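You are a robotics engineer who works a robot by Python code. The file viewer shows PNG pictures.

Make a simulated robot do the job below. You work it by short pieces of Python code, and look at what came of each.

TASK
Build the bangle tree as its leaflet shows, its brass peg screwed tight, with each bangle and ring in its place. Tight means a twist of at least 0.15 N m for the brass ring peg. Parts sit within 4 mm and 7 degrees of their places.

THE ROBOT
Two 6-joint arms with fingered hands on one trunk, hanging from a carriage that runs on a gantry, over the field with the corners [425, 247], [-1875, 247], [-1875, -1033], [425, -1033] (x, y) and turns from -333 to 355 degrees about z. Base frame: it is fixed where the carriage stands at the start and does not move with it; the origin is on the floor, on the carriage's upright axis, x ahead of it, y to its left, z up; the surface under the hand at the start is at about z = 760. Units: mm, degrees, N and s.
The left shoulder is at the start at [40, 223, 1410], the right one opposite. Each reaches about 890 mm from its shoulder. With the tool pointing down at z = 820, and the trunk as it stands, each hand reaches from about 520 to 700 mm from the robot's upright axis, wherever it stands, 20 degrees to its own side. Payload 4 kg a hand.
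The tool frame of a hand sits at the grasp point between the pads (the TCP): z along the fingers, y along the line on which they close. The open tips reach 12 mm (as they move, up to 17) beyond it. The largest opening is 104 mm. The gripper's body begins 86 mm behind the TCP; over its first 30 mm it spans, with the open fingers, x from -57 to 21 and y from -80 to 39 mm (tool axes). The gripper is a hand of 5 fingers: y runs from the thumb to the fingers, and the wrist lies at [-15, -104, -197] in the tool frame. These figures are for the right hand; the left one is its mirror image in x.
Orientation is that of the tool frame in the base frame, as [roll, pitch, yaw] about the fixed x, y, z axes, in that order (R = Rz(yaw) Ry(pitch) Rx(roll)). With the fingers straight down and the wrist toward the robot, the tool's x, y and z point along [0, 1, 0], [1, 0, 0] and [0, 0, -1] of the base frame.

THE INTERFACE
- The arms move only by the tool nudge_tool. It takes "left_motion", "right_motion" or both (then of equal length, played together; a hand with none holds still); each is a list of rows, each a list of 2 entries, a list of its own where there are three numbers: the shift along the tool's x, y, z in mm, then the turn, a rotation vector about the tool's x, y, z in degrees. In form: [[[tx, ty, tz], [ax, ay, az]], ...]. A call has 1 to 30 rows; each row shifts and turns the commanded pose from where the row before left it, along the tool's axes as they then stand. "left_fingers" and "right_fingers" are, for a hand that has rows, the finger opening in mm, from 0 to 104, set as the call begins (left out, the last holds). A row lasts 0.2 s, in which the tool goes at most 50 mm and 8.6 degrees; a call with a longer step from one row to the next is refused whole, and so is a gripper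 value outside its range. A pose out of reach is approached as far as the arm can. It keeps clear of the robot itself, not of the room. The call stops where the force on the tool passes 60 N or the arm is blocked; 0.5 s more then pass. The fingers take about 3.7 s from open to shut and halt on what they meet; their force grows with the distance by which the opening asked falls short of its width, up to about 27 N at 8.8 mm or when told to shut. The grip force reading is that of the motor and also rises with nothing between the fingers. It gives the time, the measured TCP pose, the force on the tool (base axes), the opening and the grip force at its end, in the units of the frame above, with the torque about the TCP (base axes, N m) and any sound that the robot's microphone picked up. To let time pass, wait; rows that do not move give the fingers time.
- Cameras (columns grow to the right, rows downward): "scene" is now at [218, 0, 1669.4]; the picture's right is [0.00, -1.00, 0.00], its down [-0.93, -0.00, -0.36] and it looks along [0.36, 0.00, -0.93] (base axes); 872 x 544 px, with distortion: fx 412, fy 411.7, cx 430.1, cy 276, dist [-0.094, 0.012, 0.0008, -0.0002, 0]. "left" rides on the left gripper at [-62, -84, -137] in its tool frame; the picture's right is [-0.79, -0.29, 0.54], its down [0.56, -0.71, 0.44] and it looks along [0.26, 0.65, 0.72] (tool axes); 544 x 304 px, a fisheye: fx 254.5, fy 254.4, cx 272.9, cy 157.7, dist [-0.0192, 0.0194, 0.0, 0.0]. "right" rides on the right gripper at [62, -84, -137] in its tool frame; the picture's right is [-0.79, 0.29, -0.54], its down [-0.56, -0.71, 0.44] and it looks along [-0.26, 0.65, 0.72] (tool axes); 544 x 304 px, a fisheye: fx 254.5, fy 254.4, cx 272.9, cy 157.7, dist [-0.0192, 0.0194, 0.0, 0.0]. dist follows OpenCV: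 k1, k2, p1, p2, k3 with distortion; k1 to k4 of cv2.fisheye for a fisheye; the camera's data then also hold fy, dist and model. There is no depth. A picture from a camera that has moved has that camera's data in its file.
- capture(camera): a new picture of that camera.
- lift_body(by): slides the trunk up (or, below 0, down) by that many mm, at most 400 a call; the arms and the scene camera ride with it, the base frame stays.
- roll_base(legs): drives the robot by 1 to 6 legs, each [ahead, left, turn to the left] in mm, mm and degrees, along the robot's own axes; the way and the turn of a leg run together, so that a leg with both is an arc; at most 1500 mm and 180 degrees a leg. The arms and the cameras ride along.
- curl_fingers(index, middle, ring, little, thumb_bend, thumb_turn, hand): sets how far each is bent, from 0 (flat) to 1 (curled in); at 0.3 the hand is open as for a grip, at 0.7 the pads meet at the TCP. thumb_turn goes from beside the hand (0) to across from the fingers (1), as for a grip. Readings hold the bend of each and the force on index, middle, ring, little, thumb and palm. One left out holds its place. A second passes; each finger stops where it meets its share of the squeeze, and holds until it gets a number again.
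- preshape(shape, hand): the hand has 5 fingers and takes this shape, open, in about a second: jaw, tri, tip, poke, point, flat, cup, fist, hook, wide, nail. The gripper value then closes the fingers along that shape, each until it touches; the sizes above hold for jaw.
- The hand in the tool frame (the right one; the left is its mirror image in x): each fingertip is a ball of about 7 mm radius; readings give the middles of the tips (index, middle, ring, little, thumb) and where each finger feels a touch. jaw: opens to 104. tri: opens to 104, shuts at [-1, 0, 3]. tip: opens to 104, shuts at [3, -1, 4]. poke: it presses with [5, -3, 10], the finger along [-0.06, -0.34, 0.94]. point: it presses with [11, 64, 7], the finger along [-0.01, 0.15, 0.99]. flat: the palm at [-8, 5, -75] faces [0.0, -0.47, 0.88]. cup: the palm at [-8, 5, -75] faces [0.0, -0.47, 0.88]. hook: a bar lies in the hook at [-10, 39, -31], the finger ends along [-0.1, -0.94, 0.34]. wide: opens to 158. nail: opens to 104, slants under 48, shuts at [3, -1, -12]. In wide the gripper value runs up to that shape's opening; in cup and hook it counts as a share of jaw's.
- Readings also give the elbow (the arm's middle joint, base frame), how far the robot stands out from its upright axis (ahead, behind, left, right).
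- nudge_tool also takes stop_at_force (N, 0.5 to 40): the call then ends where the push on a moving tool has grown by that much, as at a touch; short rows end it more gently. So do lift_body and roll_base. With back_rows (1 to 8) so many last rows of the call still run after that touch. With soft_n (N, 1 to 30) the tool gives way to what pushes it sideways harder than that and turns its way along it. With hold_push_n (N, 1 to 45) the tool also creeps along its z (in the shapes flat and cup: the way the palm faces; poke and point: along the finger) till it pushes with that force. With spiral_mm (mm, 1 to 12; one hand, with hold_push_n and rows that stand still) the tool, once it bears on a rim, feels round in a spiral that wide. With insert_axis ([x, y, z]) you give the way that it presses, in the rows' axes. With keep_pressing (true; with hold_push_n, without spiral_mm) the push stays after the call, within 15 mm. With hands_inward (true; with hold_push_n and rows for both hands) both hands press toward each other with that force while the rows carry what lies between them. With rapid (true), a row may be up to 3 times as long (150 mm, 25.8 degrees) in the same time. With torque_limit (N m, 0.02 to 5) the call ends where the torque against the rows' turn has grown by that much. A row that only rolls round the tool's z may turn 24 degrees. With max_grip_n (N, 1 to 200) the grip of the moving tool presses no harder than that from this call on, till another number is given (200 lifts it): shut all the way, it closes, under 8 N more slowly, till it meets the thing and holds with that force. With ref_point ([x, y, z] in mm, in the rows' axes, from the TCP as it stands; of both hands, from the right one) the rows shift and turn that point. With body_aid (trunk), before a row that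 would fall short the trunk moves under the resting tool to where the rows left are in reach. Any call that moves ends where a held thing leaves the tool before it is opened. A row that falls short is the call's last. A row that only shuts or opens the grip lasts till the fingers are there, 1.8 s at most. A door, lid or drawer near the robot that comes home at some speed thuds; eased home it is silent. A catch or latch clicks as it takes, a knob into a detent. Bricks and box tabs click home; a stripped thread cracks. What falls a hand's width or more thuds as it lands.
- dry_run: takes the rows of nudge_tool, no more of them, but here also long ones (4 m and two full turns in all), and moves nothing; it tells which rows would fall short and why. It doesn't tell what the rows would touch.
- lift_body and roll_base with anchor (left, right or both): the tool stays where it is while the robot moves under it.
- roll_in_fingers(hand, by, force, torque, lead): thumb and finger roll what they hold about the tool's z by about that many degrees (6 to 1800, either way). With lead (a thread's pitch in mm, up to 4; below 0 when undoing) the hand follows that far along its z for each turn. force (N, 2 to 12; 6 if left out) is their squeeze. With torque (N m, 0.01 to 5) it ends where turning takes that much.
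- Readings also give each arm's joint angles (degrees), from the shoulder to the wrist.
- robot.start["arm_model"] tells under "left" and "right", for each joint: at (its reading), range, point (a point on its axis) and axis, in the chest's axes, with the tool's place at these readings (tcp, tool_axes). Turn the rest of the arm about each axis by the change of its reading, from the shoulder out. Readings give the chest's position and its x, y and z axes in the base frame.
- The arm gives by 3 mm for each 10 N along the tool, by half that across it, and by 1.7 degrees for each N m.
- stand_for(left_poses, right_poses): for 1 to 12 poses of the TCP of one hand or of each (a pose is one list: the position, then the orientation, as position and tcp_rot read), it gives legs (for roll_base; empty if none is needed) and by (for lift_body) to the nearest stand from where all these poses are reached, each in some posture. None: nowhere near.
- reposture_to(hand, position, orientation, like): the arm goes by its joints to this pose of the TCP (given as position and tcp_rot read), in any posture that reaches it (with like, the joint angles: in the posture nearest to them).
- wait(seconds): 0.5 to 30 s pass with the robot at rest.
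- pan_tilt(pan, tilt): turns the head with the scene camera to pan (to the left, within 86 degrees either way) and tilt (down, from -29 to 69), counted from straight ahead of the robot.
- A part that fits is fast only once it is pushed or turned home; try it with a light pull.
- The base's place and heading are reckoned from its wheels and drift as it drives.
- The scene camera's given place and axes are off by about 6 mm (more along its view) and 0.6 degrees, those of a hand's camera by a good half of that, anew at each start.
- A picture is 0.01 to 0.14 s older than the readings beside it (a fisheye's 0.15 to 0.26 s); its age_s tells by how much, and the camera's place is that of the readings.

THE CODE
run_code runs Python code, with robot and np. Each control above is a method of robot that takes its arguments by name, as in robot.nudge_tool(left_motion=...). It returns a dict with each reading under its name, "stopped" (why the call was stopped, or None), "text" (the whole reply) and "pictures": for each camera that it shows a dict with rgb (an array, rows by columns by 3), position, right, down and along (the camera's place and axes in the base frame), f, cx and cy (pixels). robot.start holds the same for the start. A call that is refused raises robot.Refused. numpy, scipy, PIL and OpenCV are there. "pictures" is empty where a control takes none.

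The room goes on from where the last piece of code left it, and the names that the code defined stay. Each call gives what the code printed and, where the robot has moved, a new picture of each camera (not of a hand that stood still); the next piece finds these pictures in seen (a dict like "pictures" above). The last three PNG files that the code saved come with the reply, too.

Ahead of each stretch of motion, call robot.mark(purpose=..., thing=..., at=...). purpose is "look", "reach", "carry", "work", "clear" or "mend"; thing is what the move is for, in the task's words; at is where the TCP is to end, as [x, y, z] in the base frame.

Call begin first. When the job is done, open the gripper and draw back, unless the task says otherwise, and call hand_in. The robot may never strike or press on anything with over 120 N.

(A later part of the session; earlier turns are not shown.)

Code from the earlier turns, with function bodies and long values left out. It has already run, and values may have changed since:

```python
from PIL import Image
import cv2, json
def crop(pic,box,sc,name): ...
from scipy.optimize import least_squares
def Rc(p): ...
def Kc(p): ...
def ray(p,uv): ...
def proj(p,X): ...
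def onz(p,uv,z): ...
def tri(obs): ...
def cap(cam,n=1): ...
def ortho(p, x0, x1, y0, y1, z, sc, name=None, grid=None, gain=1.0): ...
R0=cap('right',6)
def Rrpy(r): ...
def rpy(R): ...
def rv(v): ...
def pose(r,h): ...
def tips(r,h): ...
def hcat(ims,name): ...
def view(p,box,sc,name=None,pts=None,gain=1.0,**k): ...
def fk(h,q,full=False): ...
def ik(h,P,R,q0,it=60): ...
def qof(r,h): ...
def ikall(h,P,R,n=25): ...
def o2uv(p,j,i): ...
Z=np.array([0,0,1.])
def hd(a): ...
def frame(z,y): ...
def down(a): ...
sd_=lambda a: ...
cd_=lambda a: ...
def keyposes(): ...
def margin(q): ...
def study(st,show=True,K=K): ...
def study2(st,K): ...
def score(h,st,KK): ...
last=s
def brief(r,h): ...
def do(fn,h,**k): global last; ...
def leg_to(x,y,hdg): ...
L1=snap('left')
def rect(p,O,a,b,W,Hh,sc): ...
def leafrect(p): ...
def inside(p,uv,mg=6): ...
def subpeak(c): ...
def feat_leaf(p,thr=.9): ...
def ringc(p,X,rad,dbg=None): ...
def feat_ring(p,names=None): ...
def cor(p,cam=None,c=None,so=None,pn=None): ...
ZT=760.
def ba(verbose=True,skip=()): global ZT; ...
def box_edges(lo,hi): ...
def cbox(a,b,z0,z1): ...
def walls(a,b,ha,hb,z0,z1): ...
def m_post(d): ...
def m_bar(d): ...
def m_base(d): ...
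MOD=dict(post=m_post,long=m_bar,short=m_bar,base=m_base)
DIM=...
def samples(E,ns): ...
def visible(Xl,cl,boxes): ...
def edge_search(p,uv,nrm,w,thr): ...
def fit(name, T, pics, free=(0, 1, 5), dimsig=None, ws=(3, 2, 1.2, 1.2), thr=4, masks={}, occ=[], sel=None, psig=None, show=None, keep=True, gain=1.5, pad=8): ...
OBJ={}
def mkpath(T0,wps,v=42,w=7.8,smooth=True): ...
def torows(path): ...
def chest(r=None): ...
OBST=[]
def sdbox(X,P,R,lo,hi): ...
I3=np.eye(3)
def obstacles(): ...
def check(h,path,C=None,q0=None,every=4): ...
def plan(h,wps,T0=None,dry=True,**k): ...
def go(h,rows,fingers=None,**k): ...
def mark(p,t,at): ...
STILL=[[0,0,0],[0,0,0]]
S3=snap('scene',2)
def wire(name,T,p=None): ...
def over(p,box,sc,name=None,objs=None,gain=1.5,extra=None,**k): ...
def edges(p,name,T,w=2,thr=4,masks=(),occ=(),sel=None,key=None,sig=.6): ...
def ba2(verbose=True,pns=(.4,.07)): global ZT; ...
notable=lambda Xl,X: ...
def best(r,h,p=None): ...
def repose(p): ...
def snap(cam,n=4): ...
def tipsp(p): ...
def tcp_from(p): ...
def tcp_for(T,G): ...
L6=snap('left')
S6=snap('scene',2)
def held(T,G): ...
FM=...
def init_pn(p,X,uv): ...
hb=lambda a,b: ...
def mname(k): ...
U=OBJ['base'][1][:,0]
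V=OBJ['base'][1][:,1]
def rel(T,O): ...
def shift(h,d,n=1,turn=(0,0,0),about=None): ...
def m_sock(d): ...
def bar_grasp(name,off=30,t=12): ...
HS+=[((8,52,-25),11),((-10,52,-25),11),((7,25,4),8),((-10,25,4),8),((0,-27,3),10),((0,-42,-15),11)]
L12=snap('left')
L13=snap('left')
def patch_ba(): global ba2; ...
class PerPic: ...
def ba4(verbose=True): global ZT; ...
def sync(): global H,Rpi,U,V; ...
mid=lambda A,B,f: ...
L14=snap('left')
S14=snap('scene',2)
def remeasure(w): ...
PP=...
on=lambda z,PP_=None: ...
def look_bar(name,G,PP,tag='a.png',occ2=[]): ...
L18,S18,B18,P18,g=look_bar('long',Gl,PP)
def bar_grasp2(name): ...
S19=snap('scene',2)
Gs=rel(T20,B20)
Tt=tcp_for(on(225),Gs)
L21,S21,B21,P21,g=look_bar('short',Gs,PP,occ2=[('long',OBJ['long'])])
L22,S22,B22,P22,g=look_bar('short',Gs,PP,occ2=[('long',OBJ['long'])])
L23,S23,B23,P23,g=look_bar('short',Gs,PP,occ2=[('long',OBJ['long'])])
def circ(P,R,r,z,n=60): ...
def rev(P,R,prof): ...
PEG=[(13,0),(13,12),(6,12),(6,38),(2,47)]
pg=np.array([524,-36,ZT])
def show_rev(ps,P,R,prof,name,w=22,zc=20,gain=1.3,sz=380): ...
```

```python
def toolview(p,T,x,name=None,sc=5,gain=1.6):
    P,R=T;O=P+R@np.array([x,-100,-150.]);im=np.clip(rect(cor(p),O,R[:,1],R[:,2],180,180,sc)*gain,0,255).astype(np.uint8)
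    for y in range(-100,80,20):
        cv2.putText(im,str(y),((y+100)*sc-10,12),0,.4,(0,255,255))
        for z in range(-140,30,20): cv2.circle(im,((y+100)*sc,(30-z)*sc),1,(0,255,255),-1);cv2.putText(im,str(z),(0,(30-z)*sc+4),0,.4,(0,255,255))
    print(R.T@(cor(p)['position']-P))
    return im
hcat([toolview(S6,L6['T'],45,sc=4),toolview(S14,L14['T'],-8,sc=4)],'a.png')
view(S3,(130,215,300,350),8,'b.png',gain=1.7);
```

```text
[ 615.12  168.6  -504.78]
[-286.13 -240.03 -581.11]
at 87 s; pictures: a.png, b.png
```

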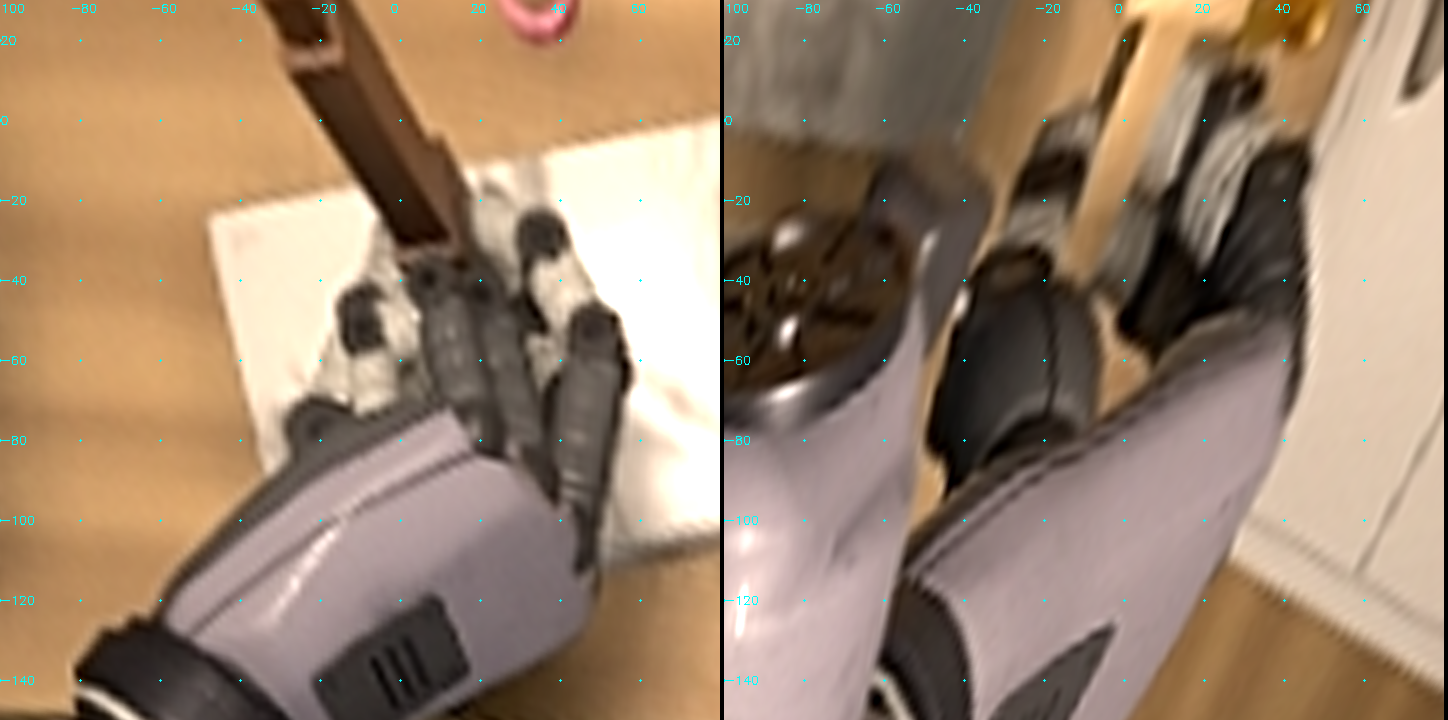

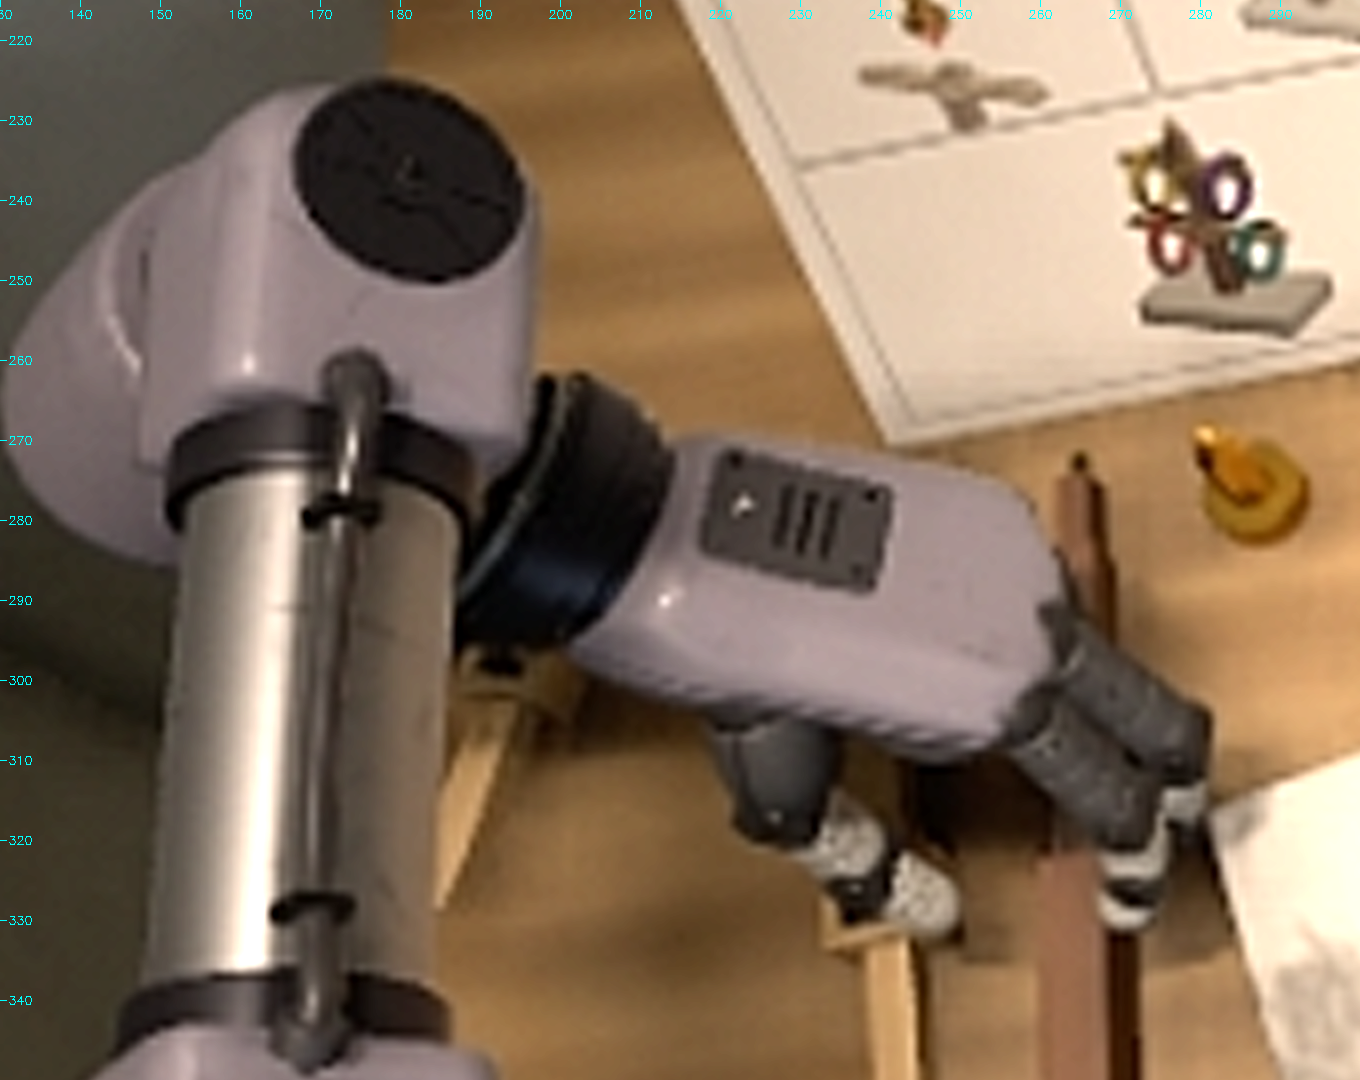

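```python
HS[:]=[((62,-84,-137),20),((42,-90,-150),18),((-15,-104,-197),50),((-15,-70,-152),34),((0,-35,-115),24),((-35,-35,-115),24),((5,10,-88),17),((-42,10,-88),16),((8,35,-68),12),((-48,18,-75),10),((5,-45,-70),20),((0,-42,-40),13),
       ((9,46,-26),10),((-10,46,-26),10),((7,22,4),7),((-10,22,4),7),((0,-23,3),9),((0,-34,-14),10),((-45,7,-40),9),((-29,17,-29),9)]
def check(h,path,C=None,q0=None,every=4):
    C,Rb=C or chest();q=qof(last,h) if q0 is None else q0;mn={};sg=1 if h=='right' else -1
    for i,(P,R) in enumerate(path):
        qn,e=ik(h,Rb.T@(P-C),Rb.T@R,q);dq=np.abs(qn-q).max();q=qn
        if i%every==0 or i==len(path)-1 or e>1 or (dq>20 and i): print('  ',i,np.round(P),np.round(q),'err',round(e,1),'dq',round(dq))
        _,_,pts,axs=fk(h,q,True);pts=pts@Rb.T+C;axs=axs@Rb.T;W=P+R@np.array([-15*sg,-104,-197]);E=pts[3]+axs[3]*((W-pts[3])@axs[3])
        X=np.array([P+R@(np.array(c)*[sg,1,1]) for c,_ in HS]+list(np.linspace(pts[3],E,7))+[pts[2]]);rad=np.array([r for _,r in HS]+[50,36,36,36,36,42,46,70])
        for o in obstacles():
            d=sdbox(X,*o[1:])-rad;k=d.argmin()
            if d[k]<mn.get(o[0],(1e9,))[0]: mn[o[0]]=(round(float(d[k])),i,int(k))
    print('  clear',{k:v for k,v in mn.items() if v[0]<70});return q
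OBJ['short']=on(189.9);OBST.append(('short',*OBJ['short'],*cbox(12,134,4,17)))
pg=np.array([526,-36,ZT]);PEG=[(13,0),(13,12),(6.5,12),(6.5,40),(2,51)]
Rg=down(-60);Tg=(pg+Z*12.7-Rg@np.array([-3,0,0]),Rg)
mark('clear','short bar',L23['T'][0]+Z*25+V*12)
r=go('left',[STILL]*2,27);T0=best(last,'left')
wps=[(T0[0]+Z*24+V*10,T0[1],12),(T0[0]+Z*28+V*50+U*45,mid(T0[1],Rg,.3)),(Tg[0]+[-30,10,170],mid(T0[1],Rg,.9)),(Tg[0]+Z*75,Rg)]
rows=plan('left',wps,T0=T0);check('left',[Tg],q0=np.array([20,15,60,40,-60,-50.]))
```

```text
t 88.8 stop: None | P [390.6, -86.8, 969.5] rot [176.4, 11.1, 92.8] F [-0.8, 1.2, 0.1] M [-0.01, -0.03, 0.01] open 28.6 gf 0.1 ff [0.1, 0.0, 0.1, 0.1, 0.0, 0.1] q [-5.0, -5.0, 0.0, 129.4, -4.9, -82.5, 15.4] chest [-86.8, -240.6, 1350.4]
   extra {'left_mean force': [-0.12, 0.06, 0.44], 'right_mean force': [-0.04, -0.12, -0.05], "left joints allow a turn about the tool's z of": [120.0, -10.0]}
rows 14
   0 [390. -86. 970.] [ -5.  -5. 129.  -5. -82.  15.] err 0.0 dq 0
   4 [402. -60. 995.] [ -3.   8. 132.   8. -87.  18.] err 0.0 dq 9
   8 [461. -27. 972.] [  5.  28. 116.  40. -78.  -6.] err 0.0 dq 10
   12 [516. -30. 888.] [ 19.  21.  87.  47. -79. -45.] err 0.0 dq 9
   14 [529. -34. 848.] [ 22.  18.  76.  46. -76. -54.] err 0.0 dq 3
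  clear {'leaf': (49, 14, 15), 'post': (8, 0, 14), 'short': (8, 1, 14)}
  dry: every row is in reach
left fingertips at the last pose, as now bent (base frame): [[532.0, -56.0, 845.0], [547.0, -48.0, 845.0], [547.0, -16.0, 905.0], [559.0, -5.0, 911.0], [517.0, -16.0, 846.0]]
   0 [529. -34. 773.] [ 26.  15.  58.  47. -66. -65.] err 0.0 dq 15
  clear {'table': (1, 0, 16), 'leaf': (12, 0, 18), 'long': (45, 0, 0), 'short': (42, 0, 23)}
at 89 s; pictures: scene, left
```

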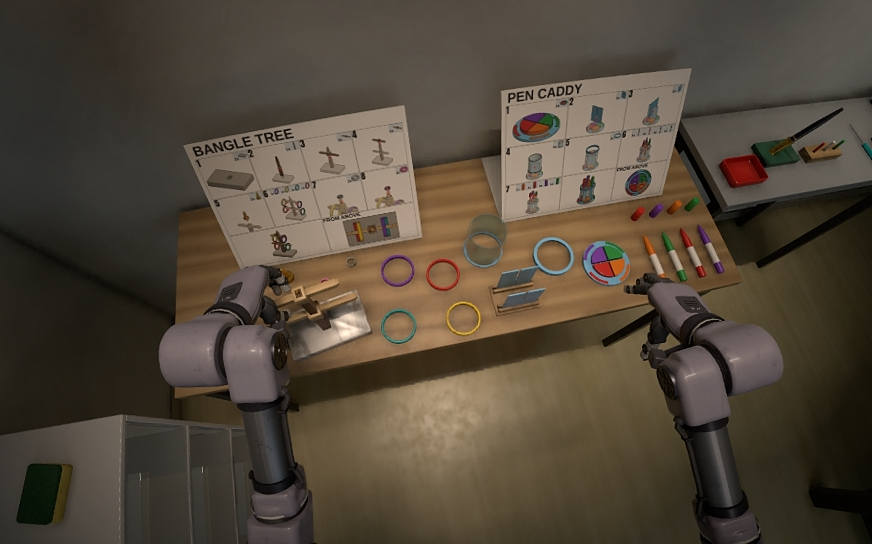

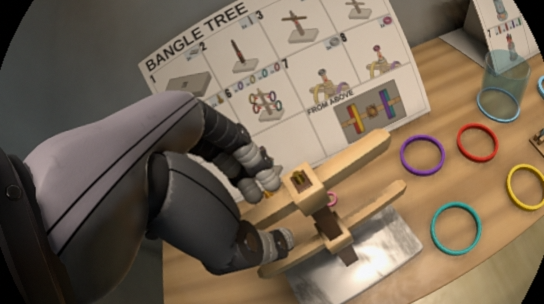

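```python
mark('reach','brass peg',Tg[0])
r=go('left',rows)
r=do('preshape','left',shape='tip',hand='left');print(r['left_fingertips'])
L24=snap('left');S24=snap('scene',2)
show_rev([L24,S24],pg,I3,PEG,'a.png',sz=600)
```

```text
t 92.0 stop: None | P [527.4, -35.7, 849.0] rot [-179.9, 0.1, 30.3] F [-0.1, -0.7, 0.7] M [0.02, -0.02, -0.02] open 28.6 gf 0.0 ff [0.0, 0.0, 0.1, 0.0, 0.0, 0.0] q [22.0, 18.0, 0.0, 76.1, 46.1, -76.1, -53.4] chest [-86.7, -240.6, 1350.4]
   extra {"left joints allow a turn about the tool's z of": [50.0, -180.0]}
t 92.9 stop: None | P [527.0, -35.3, 849.0] rot [-179.8, 0.0, 30.4] F [-0.4, -0.1, 0.2] M [-0.03, -0.02, 0.0] open 98.5 gf 0.0 ff [0.1, 0.1, 0.0, 0.0, 0.1, 0.1] q [21.9, 18.1, 0.0, 76.3, 46.0, -76.0, -53.3] chest [-86.8, -240.6, 1350.4]
[[-10.7, 56.9, 3.2], [10.1, -3.3, -44.3], [26.4, -6.6, -55.6], [41.6, -10.5, -61.5], [0.1, -58.7, 2.1]]
at 93 s; pictures: scene, left, a.png
```

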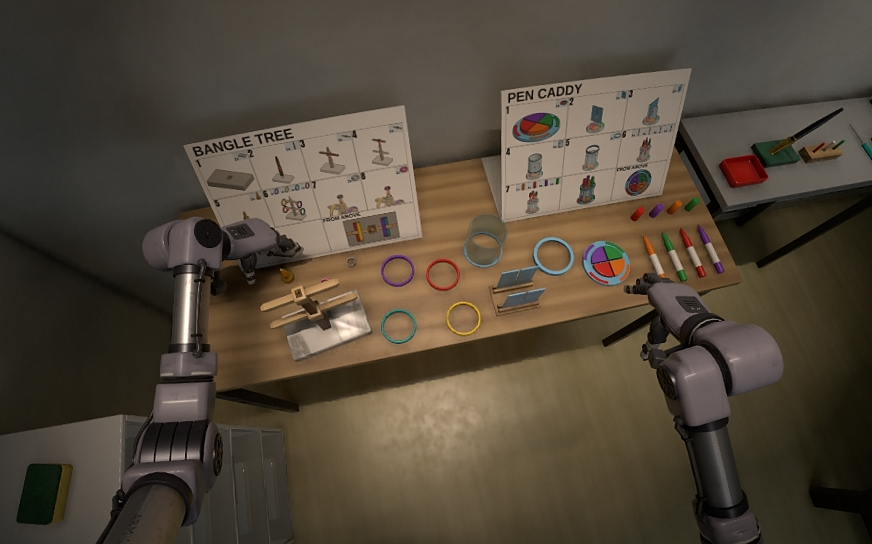

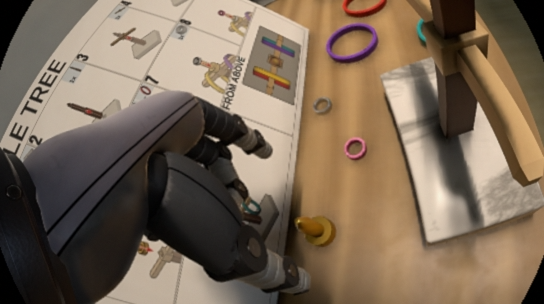

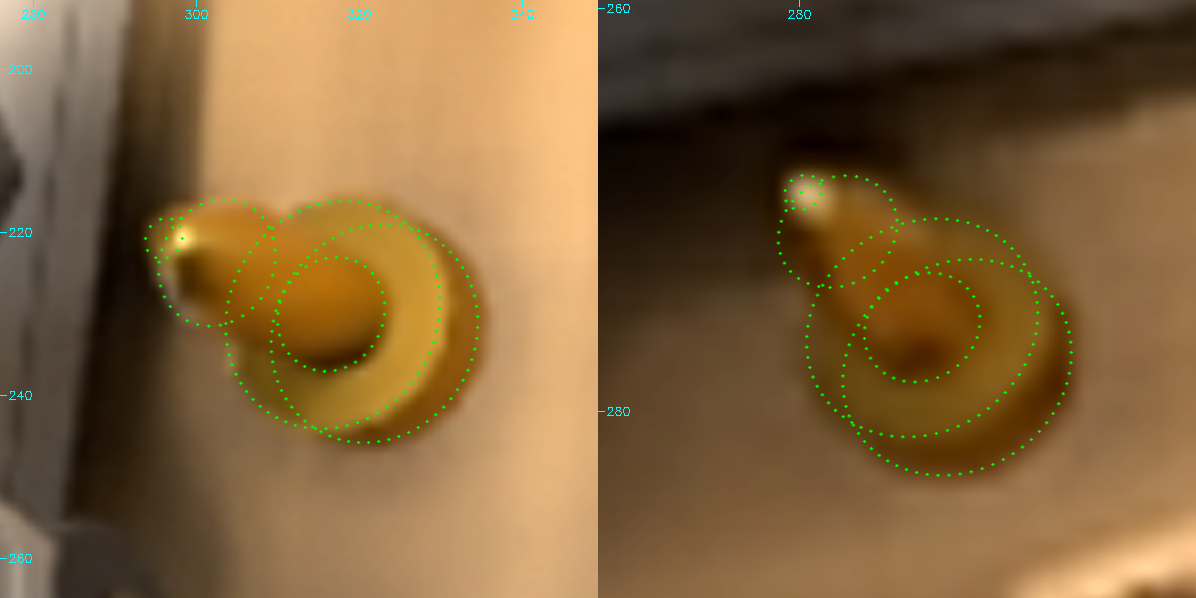

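```python
pg=np.array([525.3,-36,ZT]);Tg=(pg+Z*12.3-Rg@np.array([-3.3,0,0]),Rg)
mark('reach','brass peg',Tg[0])
r=go('left',torows(mkpath(L24['T'],[(Tg[0]+Z*50,Rg),Tg],v=5))+[STILL],38,stop_at_force=3);print(r['left_fingertips'])
L25=snap('left');S25=snap('scene',2);print(Tg[0],L25['T'][0])
show_rev([L25,S25],pg,I3,PEG,'a.png',sz=760,w=32,gain=1.7)
```

```text
t 96.8 stop: None | P [528.1, -34.6, 774.1] rot [179.8, -0.3, 29.8] F [0.2, 0.1, 0.0] M [0.01, 0.02, -0.02] open 39.0 gf 0.1 ff [0.1, 0.0, 0.1, 0.0, 0.0, 0.0] q [25.6, 15.5, 0.0, 57.7, 47.4, -65.5, -65.6] chest [-86.8, -240.6, 1350.4]
   extra {"left joints allow a turn about the tool's z of": [20.0, -150.0]}
[[-7.8, 25.5, 3.7], [9.8, -3.8, -47.4], [26.5, -7.1, -55.3], [41.6, -10.5, -61.5], [-0.1, -27.1, 2.6]]
[528.16 -34.35 772.91] [528.75 -34.32 773.49]
at 97 s; pictures: scene, left, a.png
```

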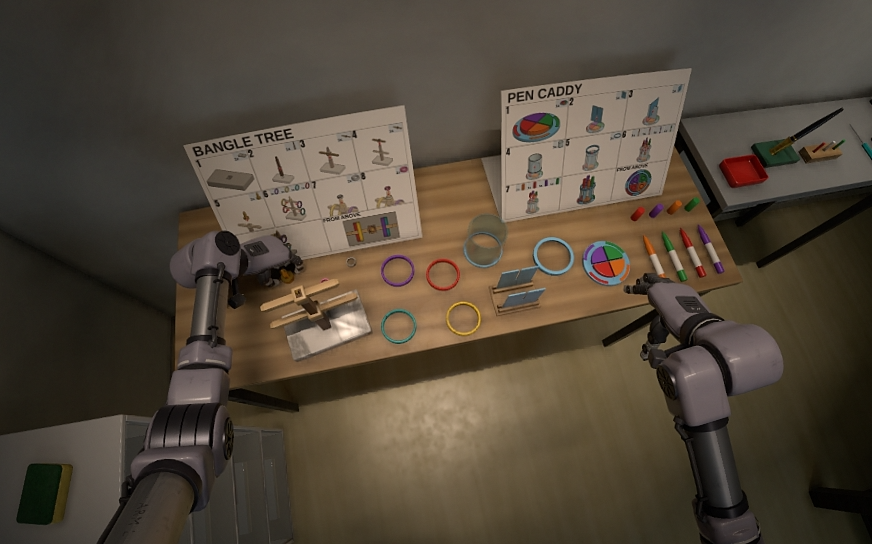

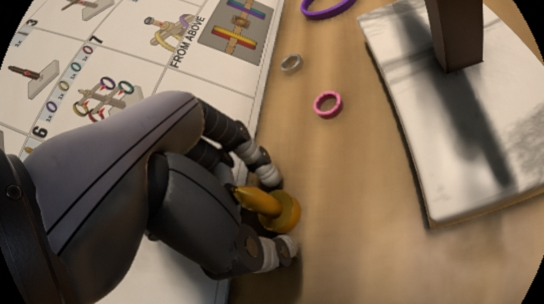

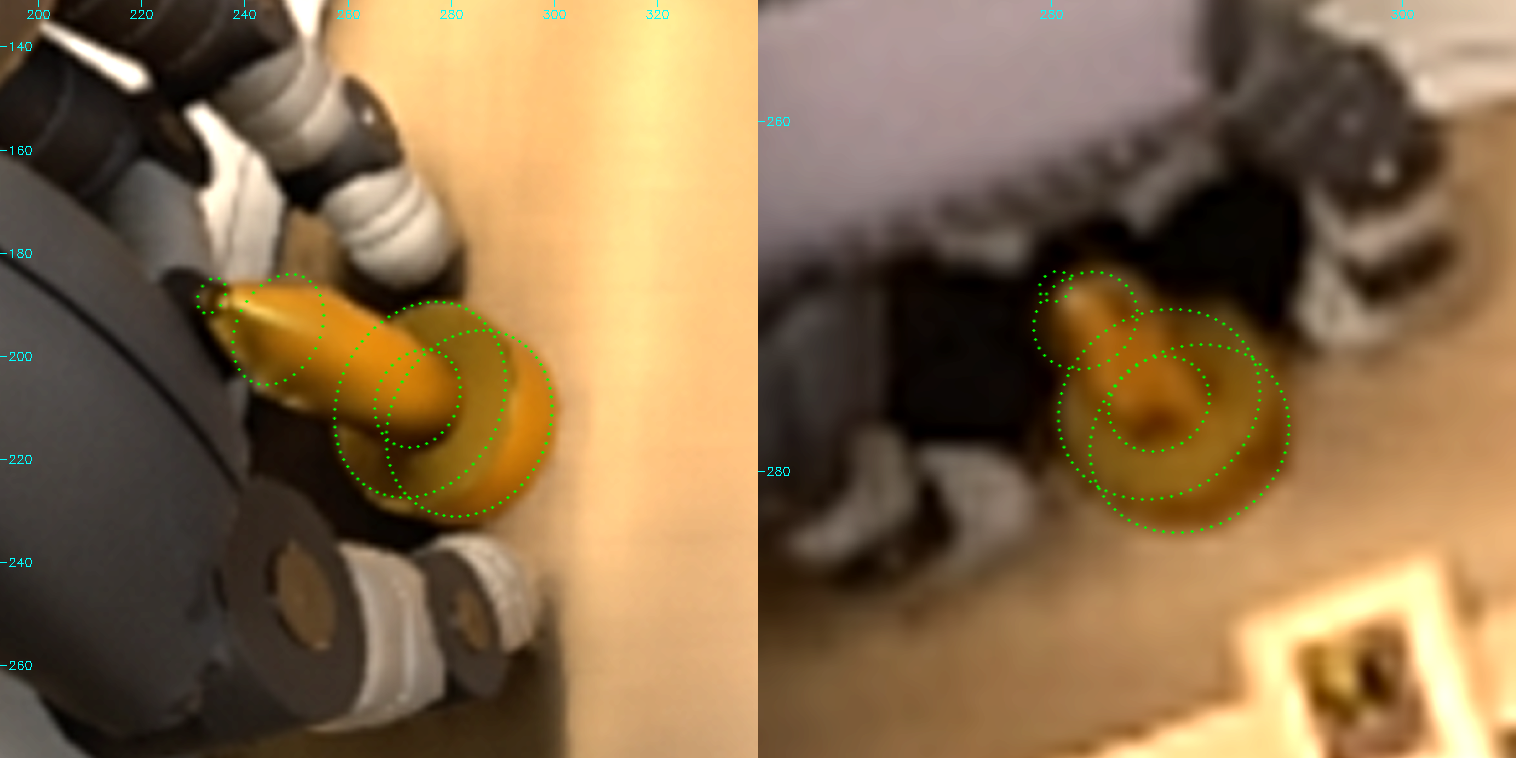

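```python
r=go('left',shift('left',-1.7*Z,1)+[STILL]*2,0,max_grip_n=12);print(r['left_fingertips'])
L26=snap('left');S26=snap('scene',2);print(L26['T'][0])
show_rev([L26,S26],pg,I3,PEG,'a.png',sz=760,w=32,gain=1.7)
```

```text
t 97.9 stop: None | P [530.1, -37.0, 772.7] rot [179.8, -0.3, 29.8] F [1.2, -1.4, 0.0] M [0.01, 0.0, -0.01] open 23.3 gf 11.3 ff [1.0, 0.1, 0.0, 0.1, 0.8, 0.1] q [26.0, 15.4, 0.0, 57.1, 47.4, -65.4, -65.8] chest [-86.8, -240.7, 1350.4]
   extra {'left_mean force': [-0.04, -0.2, 0.13], 'left_touch': [[-4.7, 12.2, 4.7], None, None, None, [-3.0, -15.3, 3.9]], 'right_mean force': [-0.06, 0.39, 0.09], "left joints allow a turn about the tool's z of": [20.0, -150.0]}
[[-6.9, 16.2, 5.3], [9.8, -3.8, -47.4], [26.5, -7.1, -55.3], [41.6, -10.5, -61.5], [0.6, -21.5, 2.9]]
[530.06 -35.57 772.24]
at 98 s; pictures: scene, left, a.png
```

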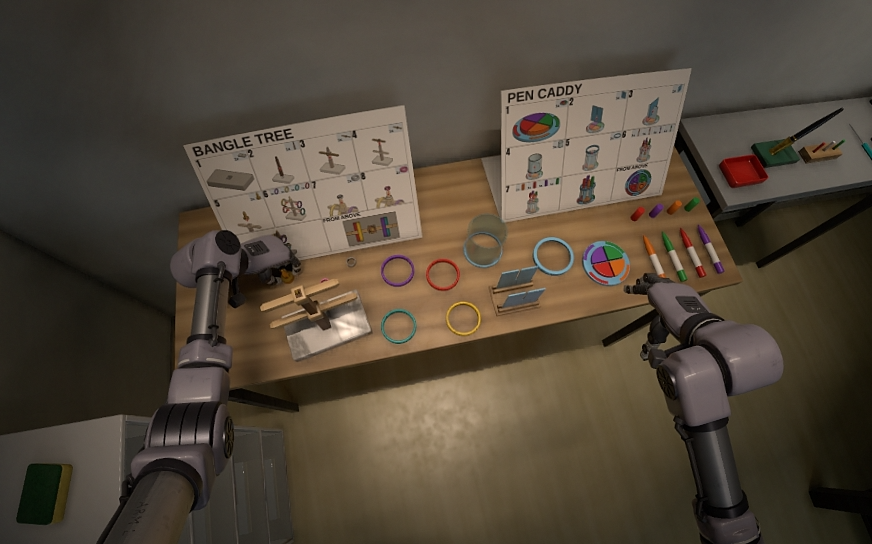

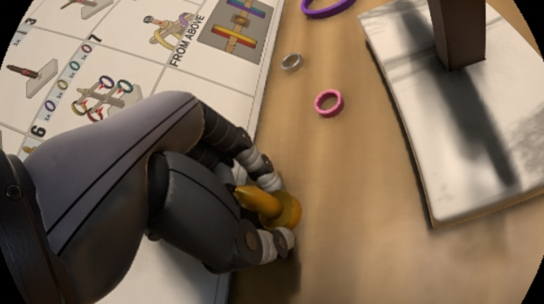

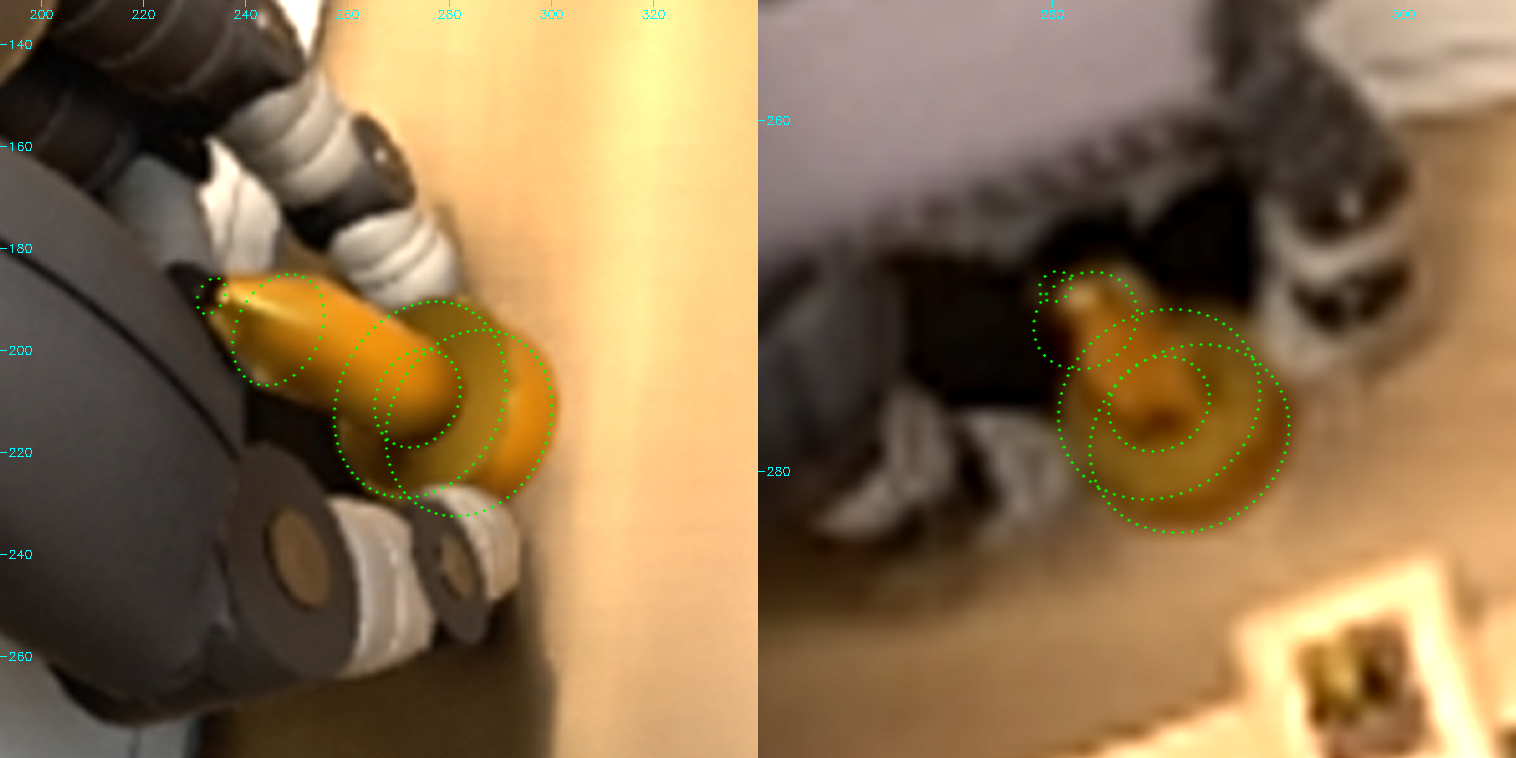

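```python
r=go('left',[STILL]*4,0,max_grip_n=12);print(r['left_fingertips'])
L26=snap('left');S26=snap('scene',2);print(L26['T'][0])
show_rev([L26,S26],pg,I3,PEG,'a.png',sz=760,w=32,gain=1.7)
```

```text
t 98.9 stop: None | P [529.8, -36.6, 772.2] rot [179.8, -0.3, 29.8] F [0.1, 0.2, -0.1] M [0.04, 0.03, 0.01] open 21.7 gf 12.0 ff [10.3, 0.0, 0.1, 0.0, 10.3, 0.1] q [26.0, 15.4, 0.0, 57.0, 47.4, -65.3, -65.9] chest [-86.8, -240.6, 1350.4]
   extra {'left_mean force': [-0.12, -0.19, -0.29], 'left_touch': [[-4.2, 11.0, 4.2], None, None, None, [-1.0, -14.2, 3.2]], 'right_mean force': [0.09, -0.22, 0.07], "left joints allow a turn about the tool's z of": [20.0, -150.0]}
[[-6.6, 14.6, 4.2], [10.5, -3.1, -56.9], [26.9, -5.4, -64.2], [41.9, -9.3, -68.8], [1.5, -19.9, 2.9]]
[529.85 -35.22 771.76]
at 99 s; pictures: scene, a.png
```

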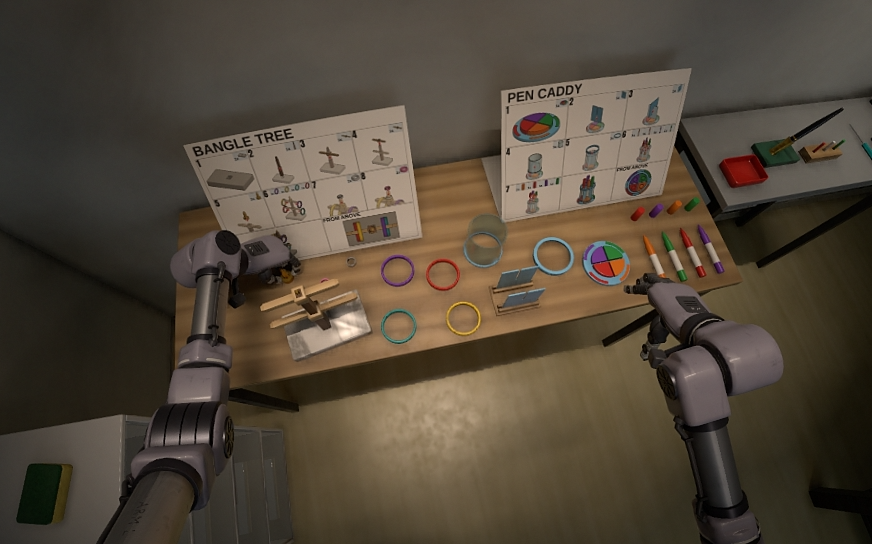

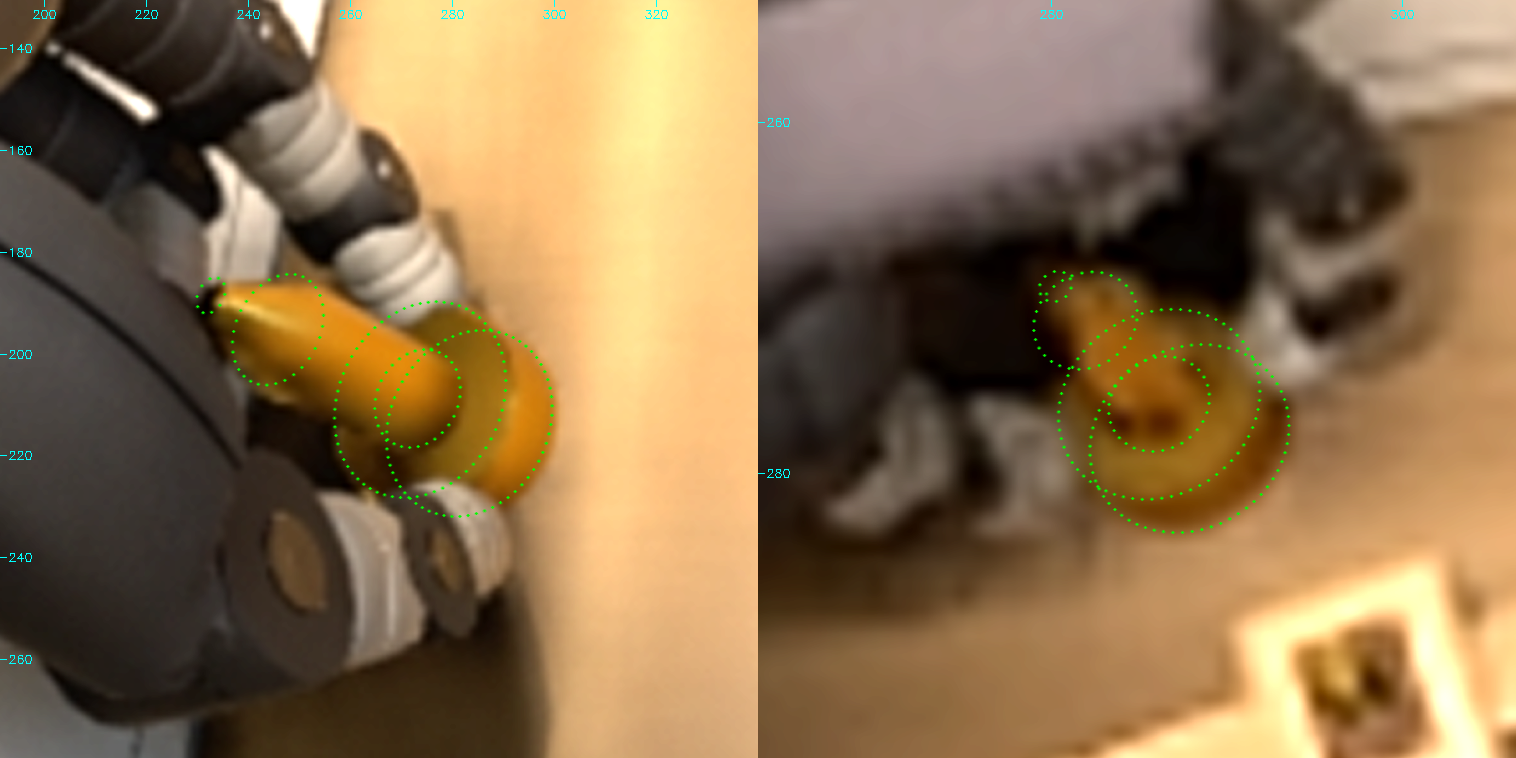

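```python
T26=L26['T'];print(rel(T26,(pg,I3))[0]);Gpeg=np.array([-3.8,-1.8,11.3])
Rt=down(-15);Tt=(on(227)[0]-Rt@Gpeg,Rt)
wps=[(T26[0]+Z*10,T26[1],8),(T26[0]+[-3,0,45],T26[1],22),(np.array([480,-55,985]),mid(T26[1],Rt,.55)),(Tt[0]+[30,18,14],mid(T26[1],Rt,.9),30),(Tt[0],Rt,14)]
path=mkpath(T26,wps);rows=plan('left',wps,T0=T26)
cl=min(min(sdbox(rev(T[0]+T[1]@Gpeg,I3,PEG),*o[1:]).min() for o in OBST) for T in path);print(cl);assert cl>4
mark('carry','brass peg',Tt[0])
r=go('left',rows+[STILL]*2);print(r['left_fingertips'])
L27=snap('left');S27=snap('scene',2);print(Tt[0],L27['T'][0])
STUD=[(3,212),(3,219.5),(2,221)]
def show_peg(L,S,P,R=I3,name='a.png'):
    ex=np.vstack([rev(P,R,PEG),rev(*OBJ['post'],STUD)]);u=proj(cor(S),P)[0]
    hcat([over(L,(215,150,335,270),7,None,{k:OBJ[k] for k in('short',)},extra=ex,gain=1.3),over(S,(u[0]-30,u[1]-35,u[0]+30,u[1]+35),12,None,{k:OBJ[k] for k in('short',)},extra=ex,gain=1.3)],name)
show_peg(L27,S27,L27['T'][0]+L27['T'][1]@Gpeg)
```

```text
[-4.39 -1.61 11.12]
rows 15
   0 [530. -35. 772.] [ 26.  15.  57.  47. -65. -66.] err 0.0 dq 0
   4 [525. -36. 820.] [ 22.  17.  72.  46. -72. -56.] err 0.0 dq 7
   8 [485. -54. 962.] [ 12.  17. 110.  31. -86. -17.] err 0.0 dq 9
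   12 [ 420.  -98. 1013.] [  9.  -4. 126.  -0. -99.  -7.] err 0.0 dq 6
   15 [ 399. -111. 1004.] [  6. -12. 128.  -8. -96.  -9.] err 0.0 dq 1
  clear {'table': (-1, 0, 16), 'leaf': (10, 0, 15), 'post': (7, 14, 16), 'long': (45, 0, 0), 'short': (22, 15, 16)}
  dry: every row is in reach
left fingertips at the last pose, as now bent (base frame): [[411.0, -121.0, 1001.0], [398.0, -99.0, 1062.0], [400.0, -82.0, 1069.0], [401.0, -67.0, 1074.0], [380.0, -104.0, 1002.0]]
4.99984175585399
t 102.4 stop: None | P [399.7, -110.3, 1006.5] rot [179.8, -0.1, 74.9] F [0.5, -0.5, -0.7] M [0.0, -0.01, -0.01] open 22.4 gf 11.9 ff [10.8, 0.0, 0.0, 0.1, 10.7, 0.0] q [6.2, -11.2, 0.0, 128.1, -7.9, -96.9, -9.2] chest [-86.8, -240.6, 1350.4]
   extra {'left_mean force': [-0.1, 0.03, -0.93], 'left_touch': [[-5.4, 12.1, 4.7], None, None, None, [-1.9, -15.4, 3.1]], 'right_mean force': [0.22, -0.01, 0.27], "left joints allow a turn about the tool's z of": [80.0, 0.0]}
[[-6.6, 14.6, 4.2], [10.1, -3.1, -58.9], [27.2, -4.7, -65.2], [42.9, -8.3, -70.9], [0.3, -20.1, 2.1]]
[ 398.65 -110.71 1003.94] [ 399.41 -108.77 1005.63]
at 102 s; pictures: scene, left, a.png
```

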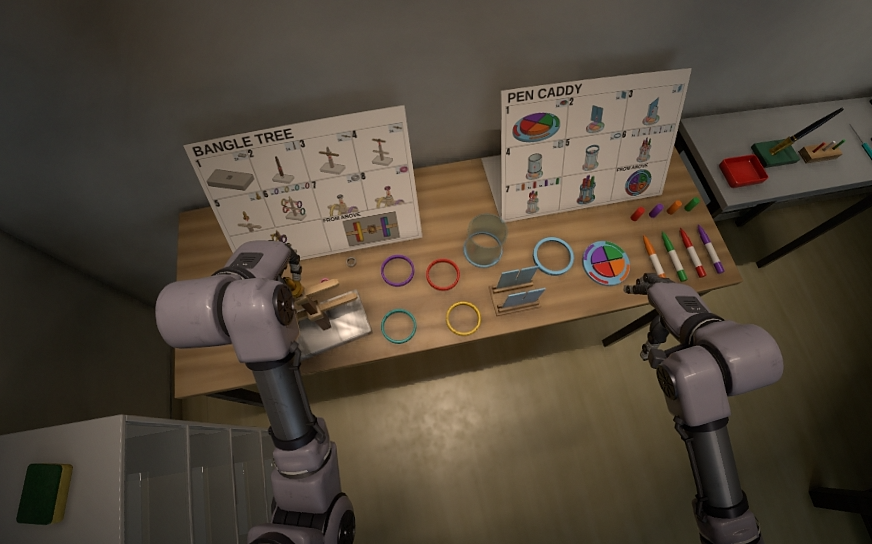

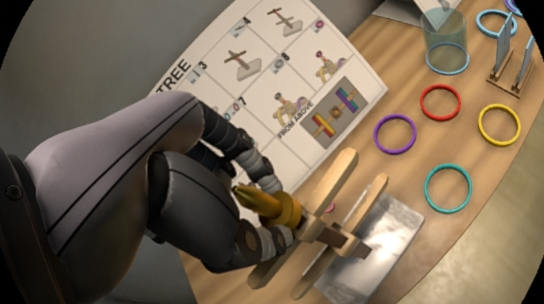

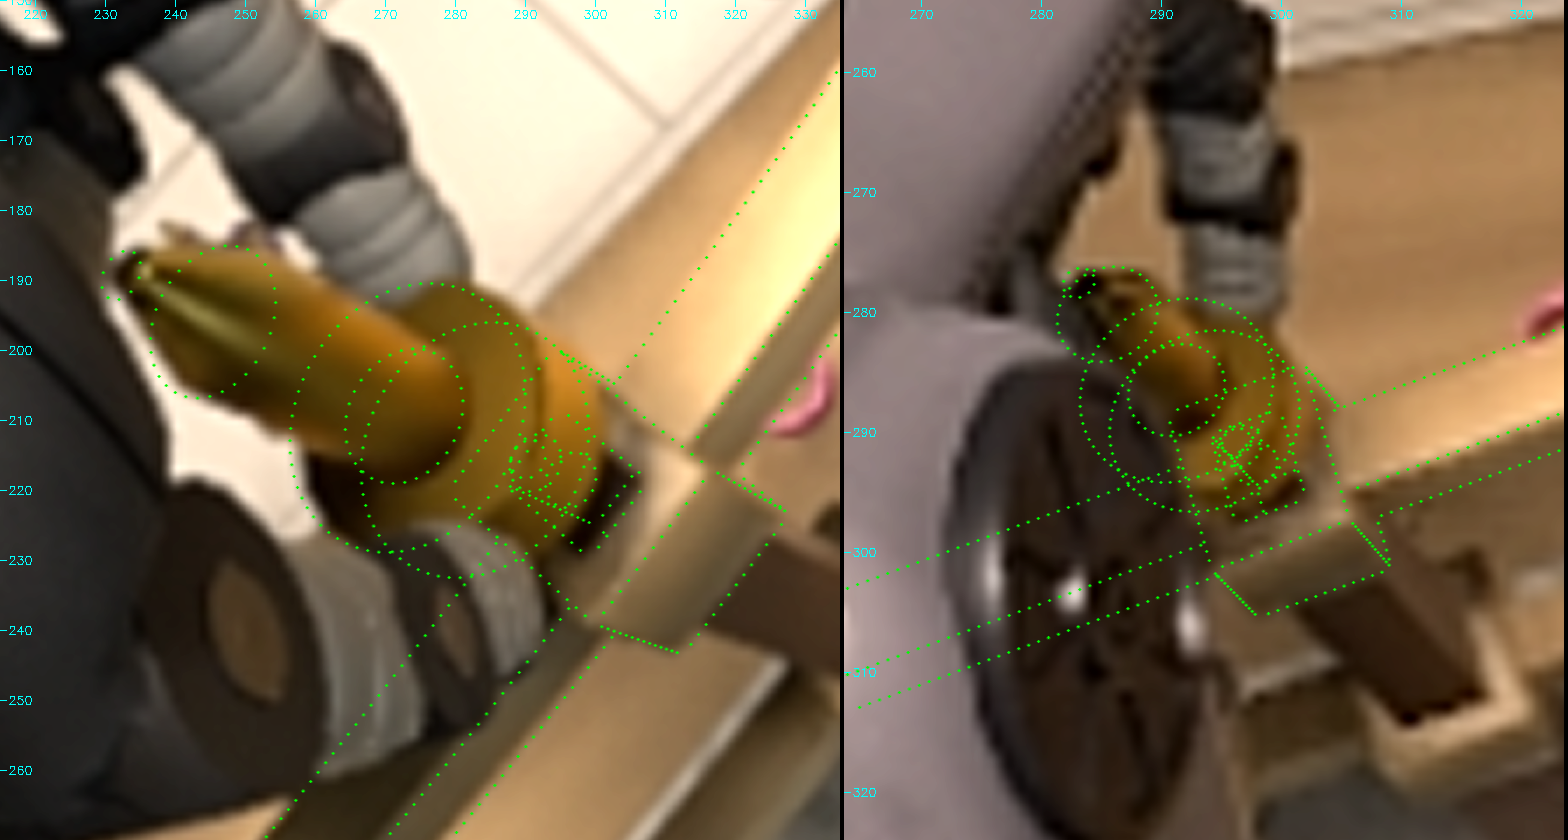

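```python
def rev_samples(P,R,cyls,cam):
    # cyls: (r_in,r_out,z0,z1); gives points and tangents in the local frame
    cl=R.T@(cam-P);X=[];T=[]
    for ri,ro,z0,z1 in cyls:
        for r_ in ([ri,ro] if ri>0 else [ro]):
            for z in (z0,z1):
                th=np.linspace(0,2*np.pi,48,endpoint=False);X.append(np.c_[r_*np.cos(th),r_*np.sin(th),np.full(48,z)]);T.append(np.c_[-np.sin(th),np.cos(th),0*th])
        d=np.hypot(*cl[:2]);a0=np.arctan2(cl[1],cl[0]);da=np.arccos(min(1,ro/d))
        for a in (a0+da,a0-da):
            zz=np.linspace(z0+1,z1-1,6);X.append(np.c_[np.full(6,ro*np.cos(a)),np.full(6,ro*np.sin(a)),zz]);T.append(np.tile([0,0,1.],(6,1)))
    X=np.vstack(X);T=np.vstack(T);d=cl-X;d/=np.linalg.norm(d,axis=1,keepdims=True);Q=X[:,None]+d[:,None]*np.arange(.5,90,.5)[None,:,None];rr=np.hypot(Q[...,0],Q[...,1]);ok=np.ones(len(X),bool)
    for ri,ro,z0,z1 in cyls: ok&=~((rr>ri+.05-(ri==0))&(rr<ro-.05)&(Q[...,2]>z0+.05)&(Q[...,2]<z1-.05)).any(1)
    return X,T,ok
def fitrev(T,cylf,d0,pics,free=(0,1),psig=(3,3,1,3,3,1),dsig=None,ws=(3,2,1.3,1.3),thr=3,masks={},sel=None,occ=[],show=None,gain=1.4):
    P0,R0_=T;free=list(free);d0=np.array(d0,float);ds=np.zeros(len(d0)) if dsig is None else np.array(dsig,float);di=np.nonzero(ds)[0];x=np.zeros(len(free)+len(di));psig=np.array(psig,float);pcs=[cor(p) for p in pics]
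    def un(x):
        v=np.zeros(6);v[free]=x[:len(free)];d=d0.copy();d[di]+=x[len(free):];return P0+v[:3],rv(v[3:])@R0_,d
    for w in ws:
        P,R,d=un(x);M=[]
        for k,pc in enumerate(pcs):
            Xl,Tl,ok=rev_samples(P,R,cylf(d),pc['position']);X=P+Xl@R.T;uv=proj(pc,X);ok&=inside(pc,uv,4)
            if sel is not None: ok&=sel(Xl,k)
            for on_,(oP,oR) in occ: ok&=visible((X-oP)@oR,oR.T@(pc['position']-oP),MOD[on_](DIM[on_])[1])
            for poly in masks.get(k,[]): ok&=np.array([cv2.pointPolygonTest(np.array(poly,np.float32),(float(a),float(b)),True)<-1 for a,b in uv])
            i=np.nonzero(ok)[0];t=proj(pc,X[i]+.3*Tl[i]@R.T)-uv[i];t/=np.linalg.norm(t,axis=1,keepdims=True);n=np.c_[-t[:,1],t[:,0]]
            off,good,g=edge_search(pc,uv[i],n,w,thr);M.append((i[good],(uv[i]+n*off[:,None])[good],n[good],np.clip(g[good]/12,.3,1),i))
        def res(x):
            P,R,d=un(x);r=[]
            for pc,(i,m,n,wt,_) in zip(pcs,M):
                Xl=rev_samples(P,R,cylf(d),pc['position'])[0];r.append(((proj(pc,P+Xl[i]@R.T)-m)*n).sum(1)*wt/.4)
            return np.concatenate(r+[x[:len(free)]/psig[free],x[len(free):]/ds[di]])
        o=least_squares(res,x,loss='cauchy',f_scale=max(1,w*.8),max_nfev=12);x=o.x
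    P,R,d=un(x);sd=np.sqrt(np.diag(np.linalg.pinv(o.jac.T@o.jac)))
    print('rev P',P,'axis',np.round(R[:,2],3).tolist(),'dims',d,'n',[len(m[0]) for m in M],'med',(np.median(np.abs(o.fun))*.4).round(2),'sd',sd[:len(free)])
    if show:
        ims=[]
        for pc,(i,m,n,wt,iv) in zip(pcs,M):
            uv=proj(pc,P+rev_samples(P,R,cylf(d),pc['position'])[0][iv]@R.T);lo=np.floor(uv.min(0)-10);hi=np.ceil(uv.max(0)+10);sc=min(1500/len(pcs)/(hi[0]-lo[0]),800/(hi[1]-lo[1]),14)
            im=view(pc,(*lo,*hi),sc,gain=gain,ticks=20)
            for a in uv: cv2.circle(im,tuple(int(v) for v in (a-lo)*sc*16),22,(0,255,0),-1,cv2.LINE_AA,4)
            for a in m: cv2.circle(im,tuple(int(v) for v in (a-lo)*sc*16),16,(255,255,255),-1,cv2.LINE_AA,4)
            ims.append(im)
        hcat(ims,show)
    return P,R,d
pegf=lambda d:[(0,d[0],0,d[1]),(0,d[2],d[1],40)]
THM=[[(240,216),(262,224),(284,223),(293,232),(293,250),(250,265)]]
selp=lambda X,k:(X[:,2]<39.5)
print('on table');fitrev((pg,I3),pegf,[13,12,6.5],[L24,L25,L12,L13],dsig=[1,1,1],sel=selp)
Pk,Rk,_=fitrev((L27['T'][0]+L27['T'][1]@Gpeg,I3),pegf,[13,12,6.3],[L27],free=(0,1,3,4),masks={0:THM},sel=selp,show='a.png')
Bk=fit('short',OBJ['short'],[L27],free=(0,1,5),masks={0:FM+THM+[[(230,185),(285,187),(303,205),(303,225),(290,236),(240,225)]]},ws=(2,1.5,1.2),show='b.png')
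fit('short',OBJ['short'],[S24,S25],free=(0,1,5),ws=(1.5,1.2))
print(Pk-Bk[0],rel(L27['T'],(Pk,Rk))[0])
```

```text
on table
rev P [525.68 -36.18 760.61] axis [0.0, 0.0, 1.0] dims [13.52 12.2   6.8 ] n [111, 77, 112, 111] med 0.28 sd [0.08 0.03]
rev P [ 395.74 -113.17  994.32] axis [-0.009, 0.001, 1.0] dims [13.  12.   6.3] n [79] med 0.33 sd [0.21 0.16 0.59 0.88]
short P [ 396.24 -113.25  955.54] rpy [0.14 0.14 9.69] dims [ 24.66  19.82  21.24  14.23  10.16  12.32  11.98 134.  ] n [189] med 0.12 sd [0.03 0.06 0.04]
short P [ 395.66 -113.81  955.54] rpy [0.14 0.14 9.6 ] dims [ 24.66  19.82  21.24  14.23  10.16  12.32  11.98 134.  ] n [285, 284] med 0.15 sd [0.04 0.07 0.06]
[-0.5   0.08 38.79] [-5.22 -2.43 11.3 ]
at 102 s; pictures: a.png, b.png
```

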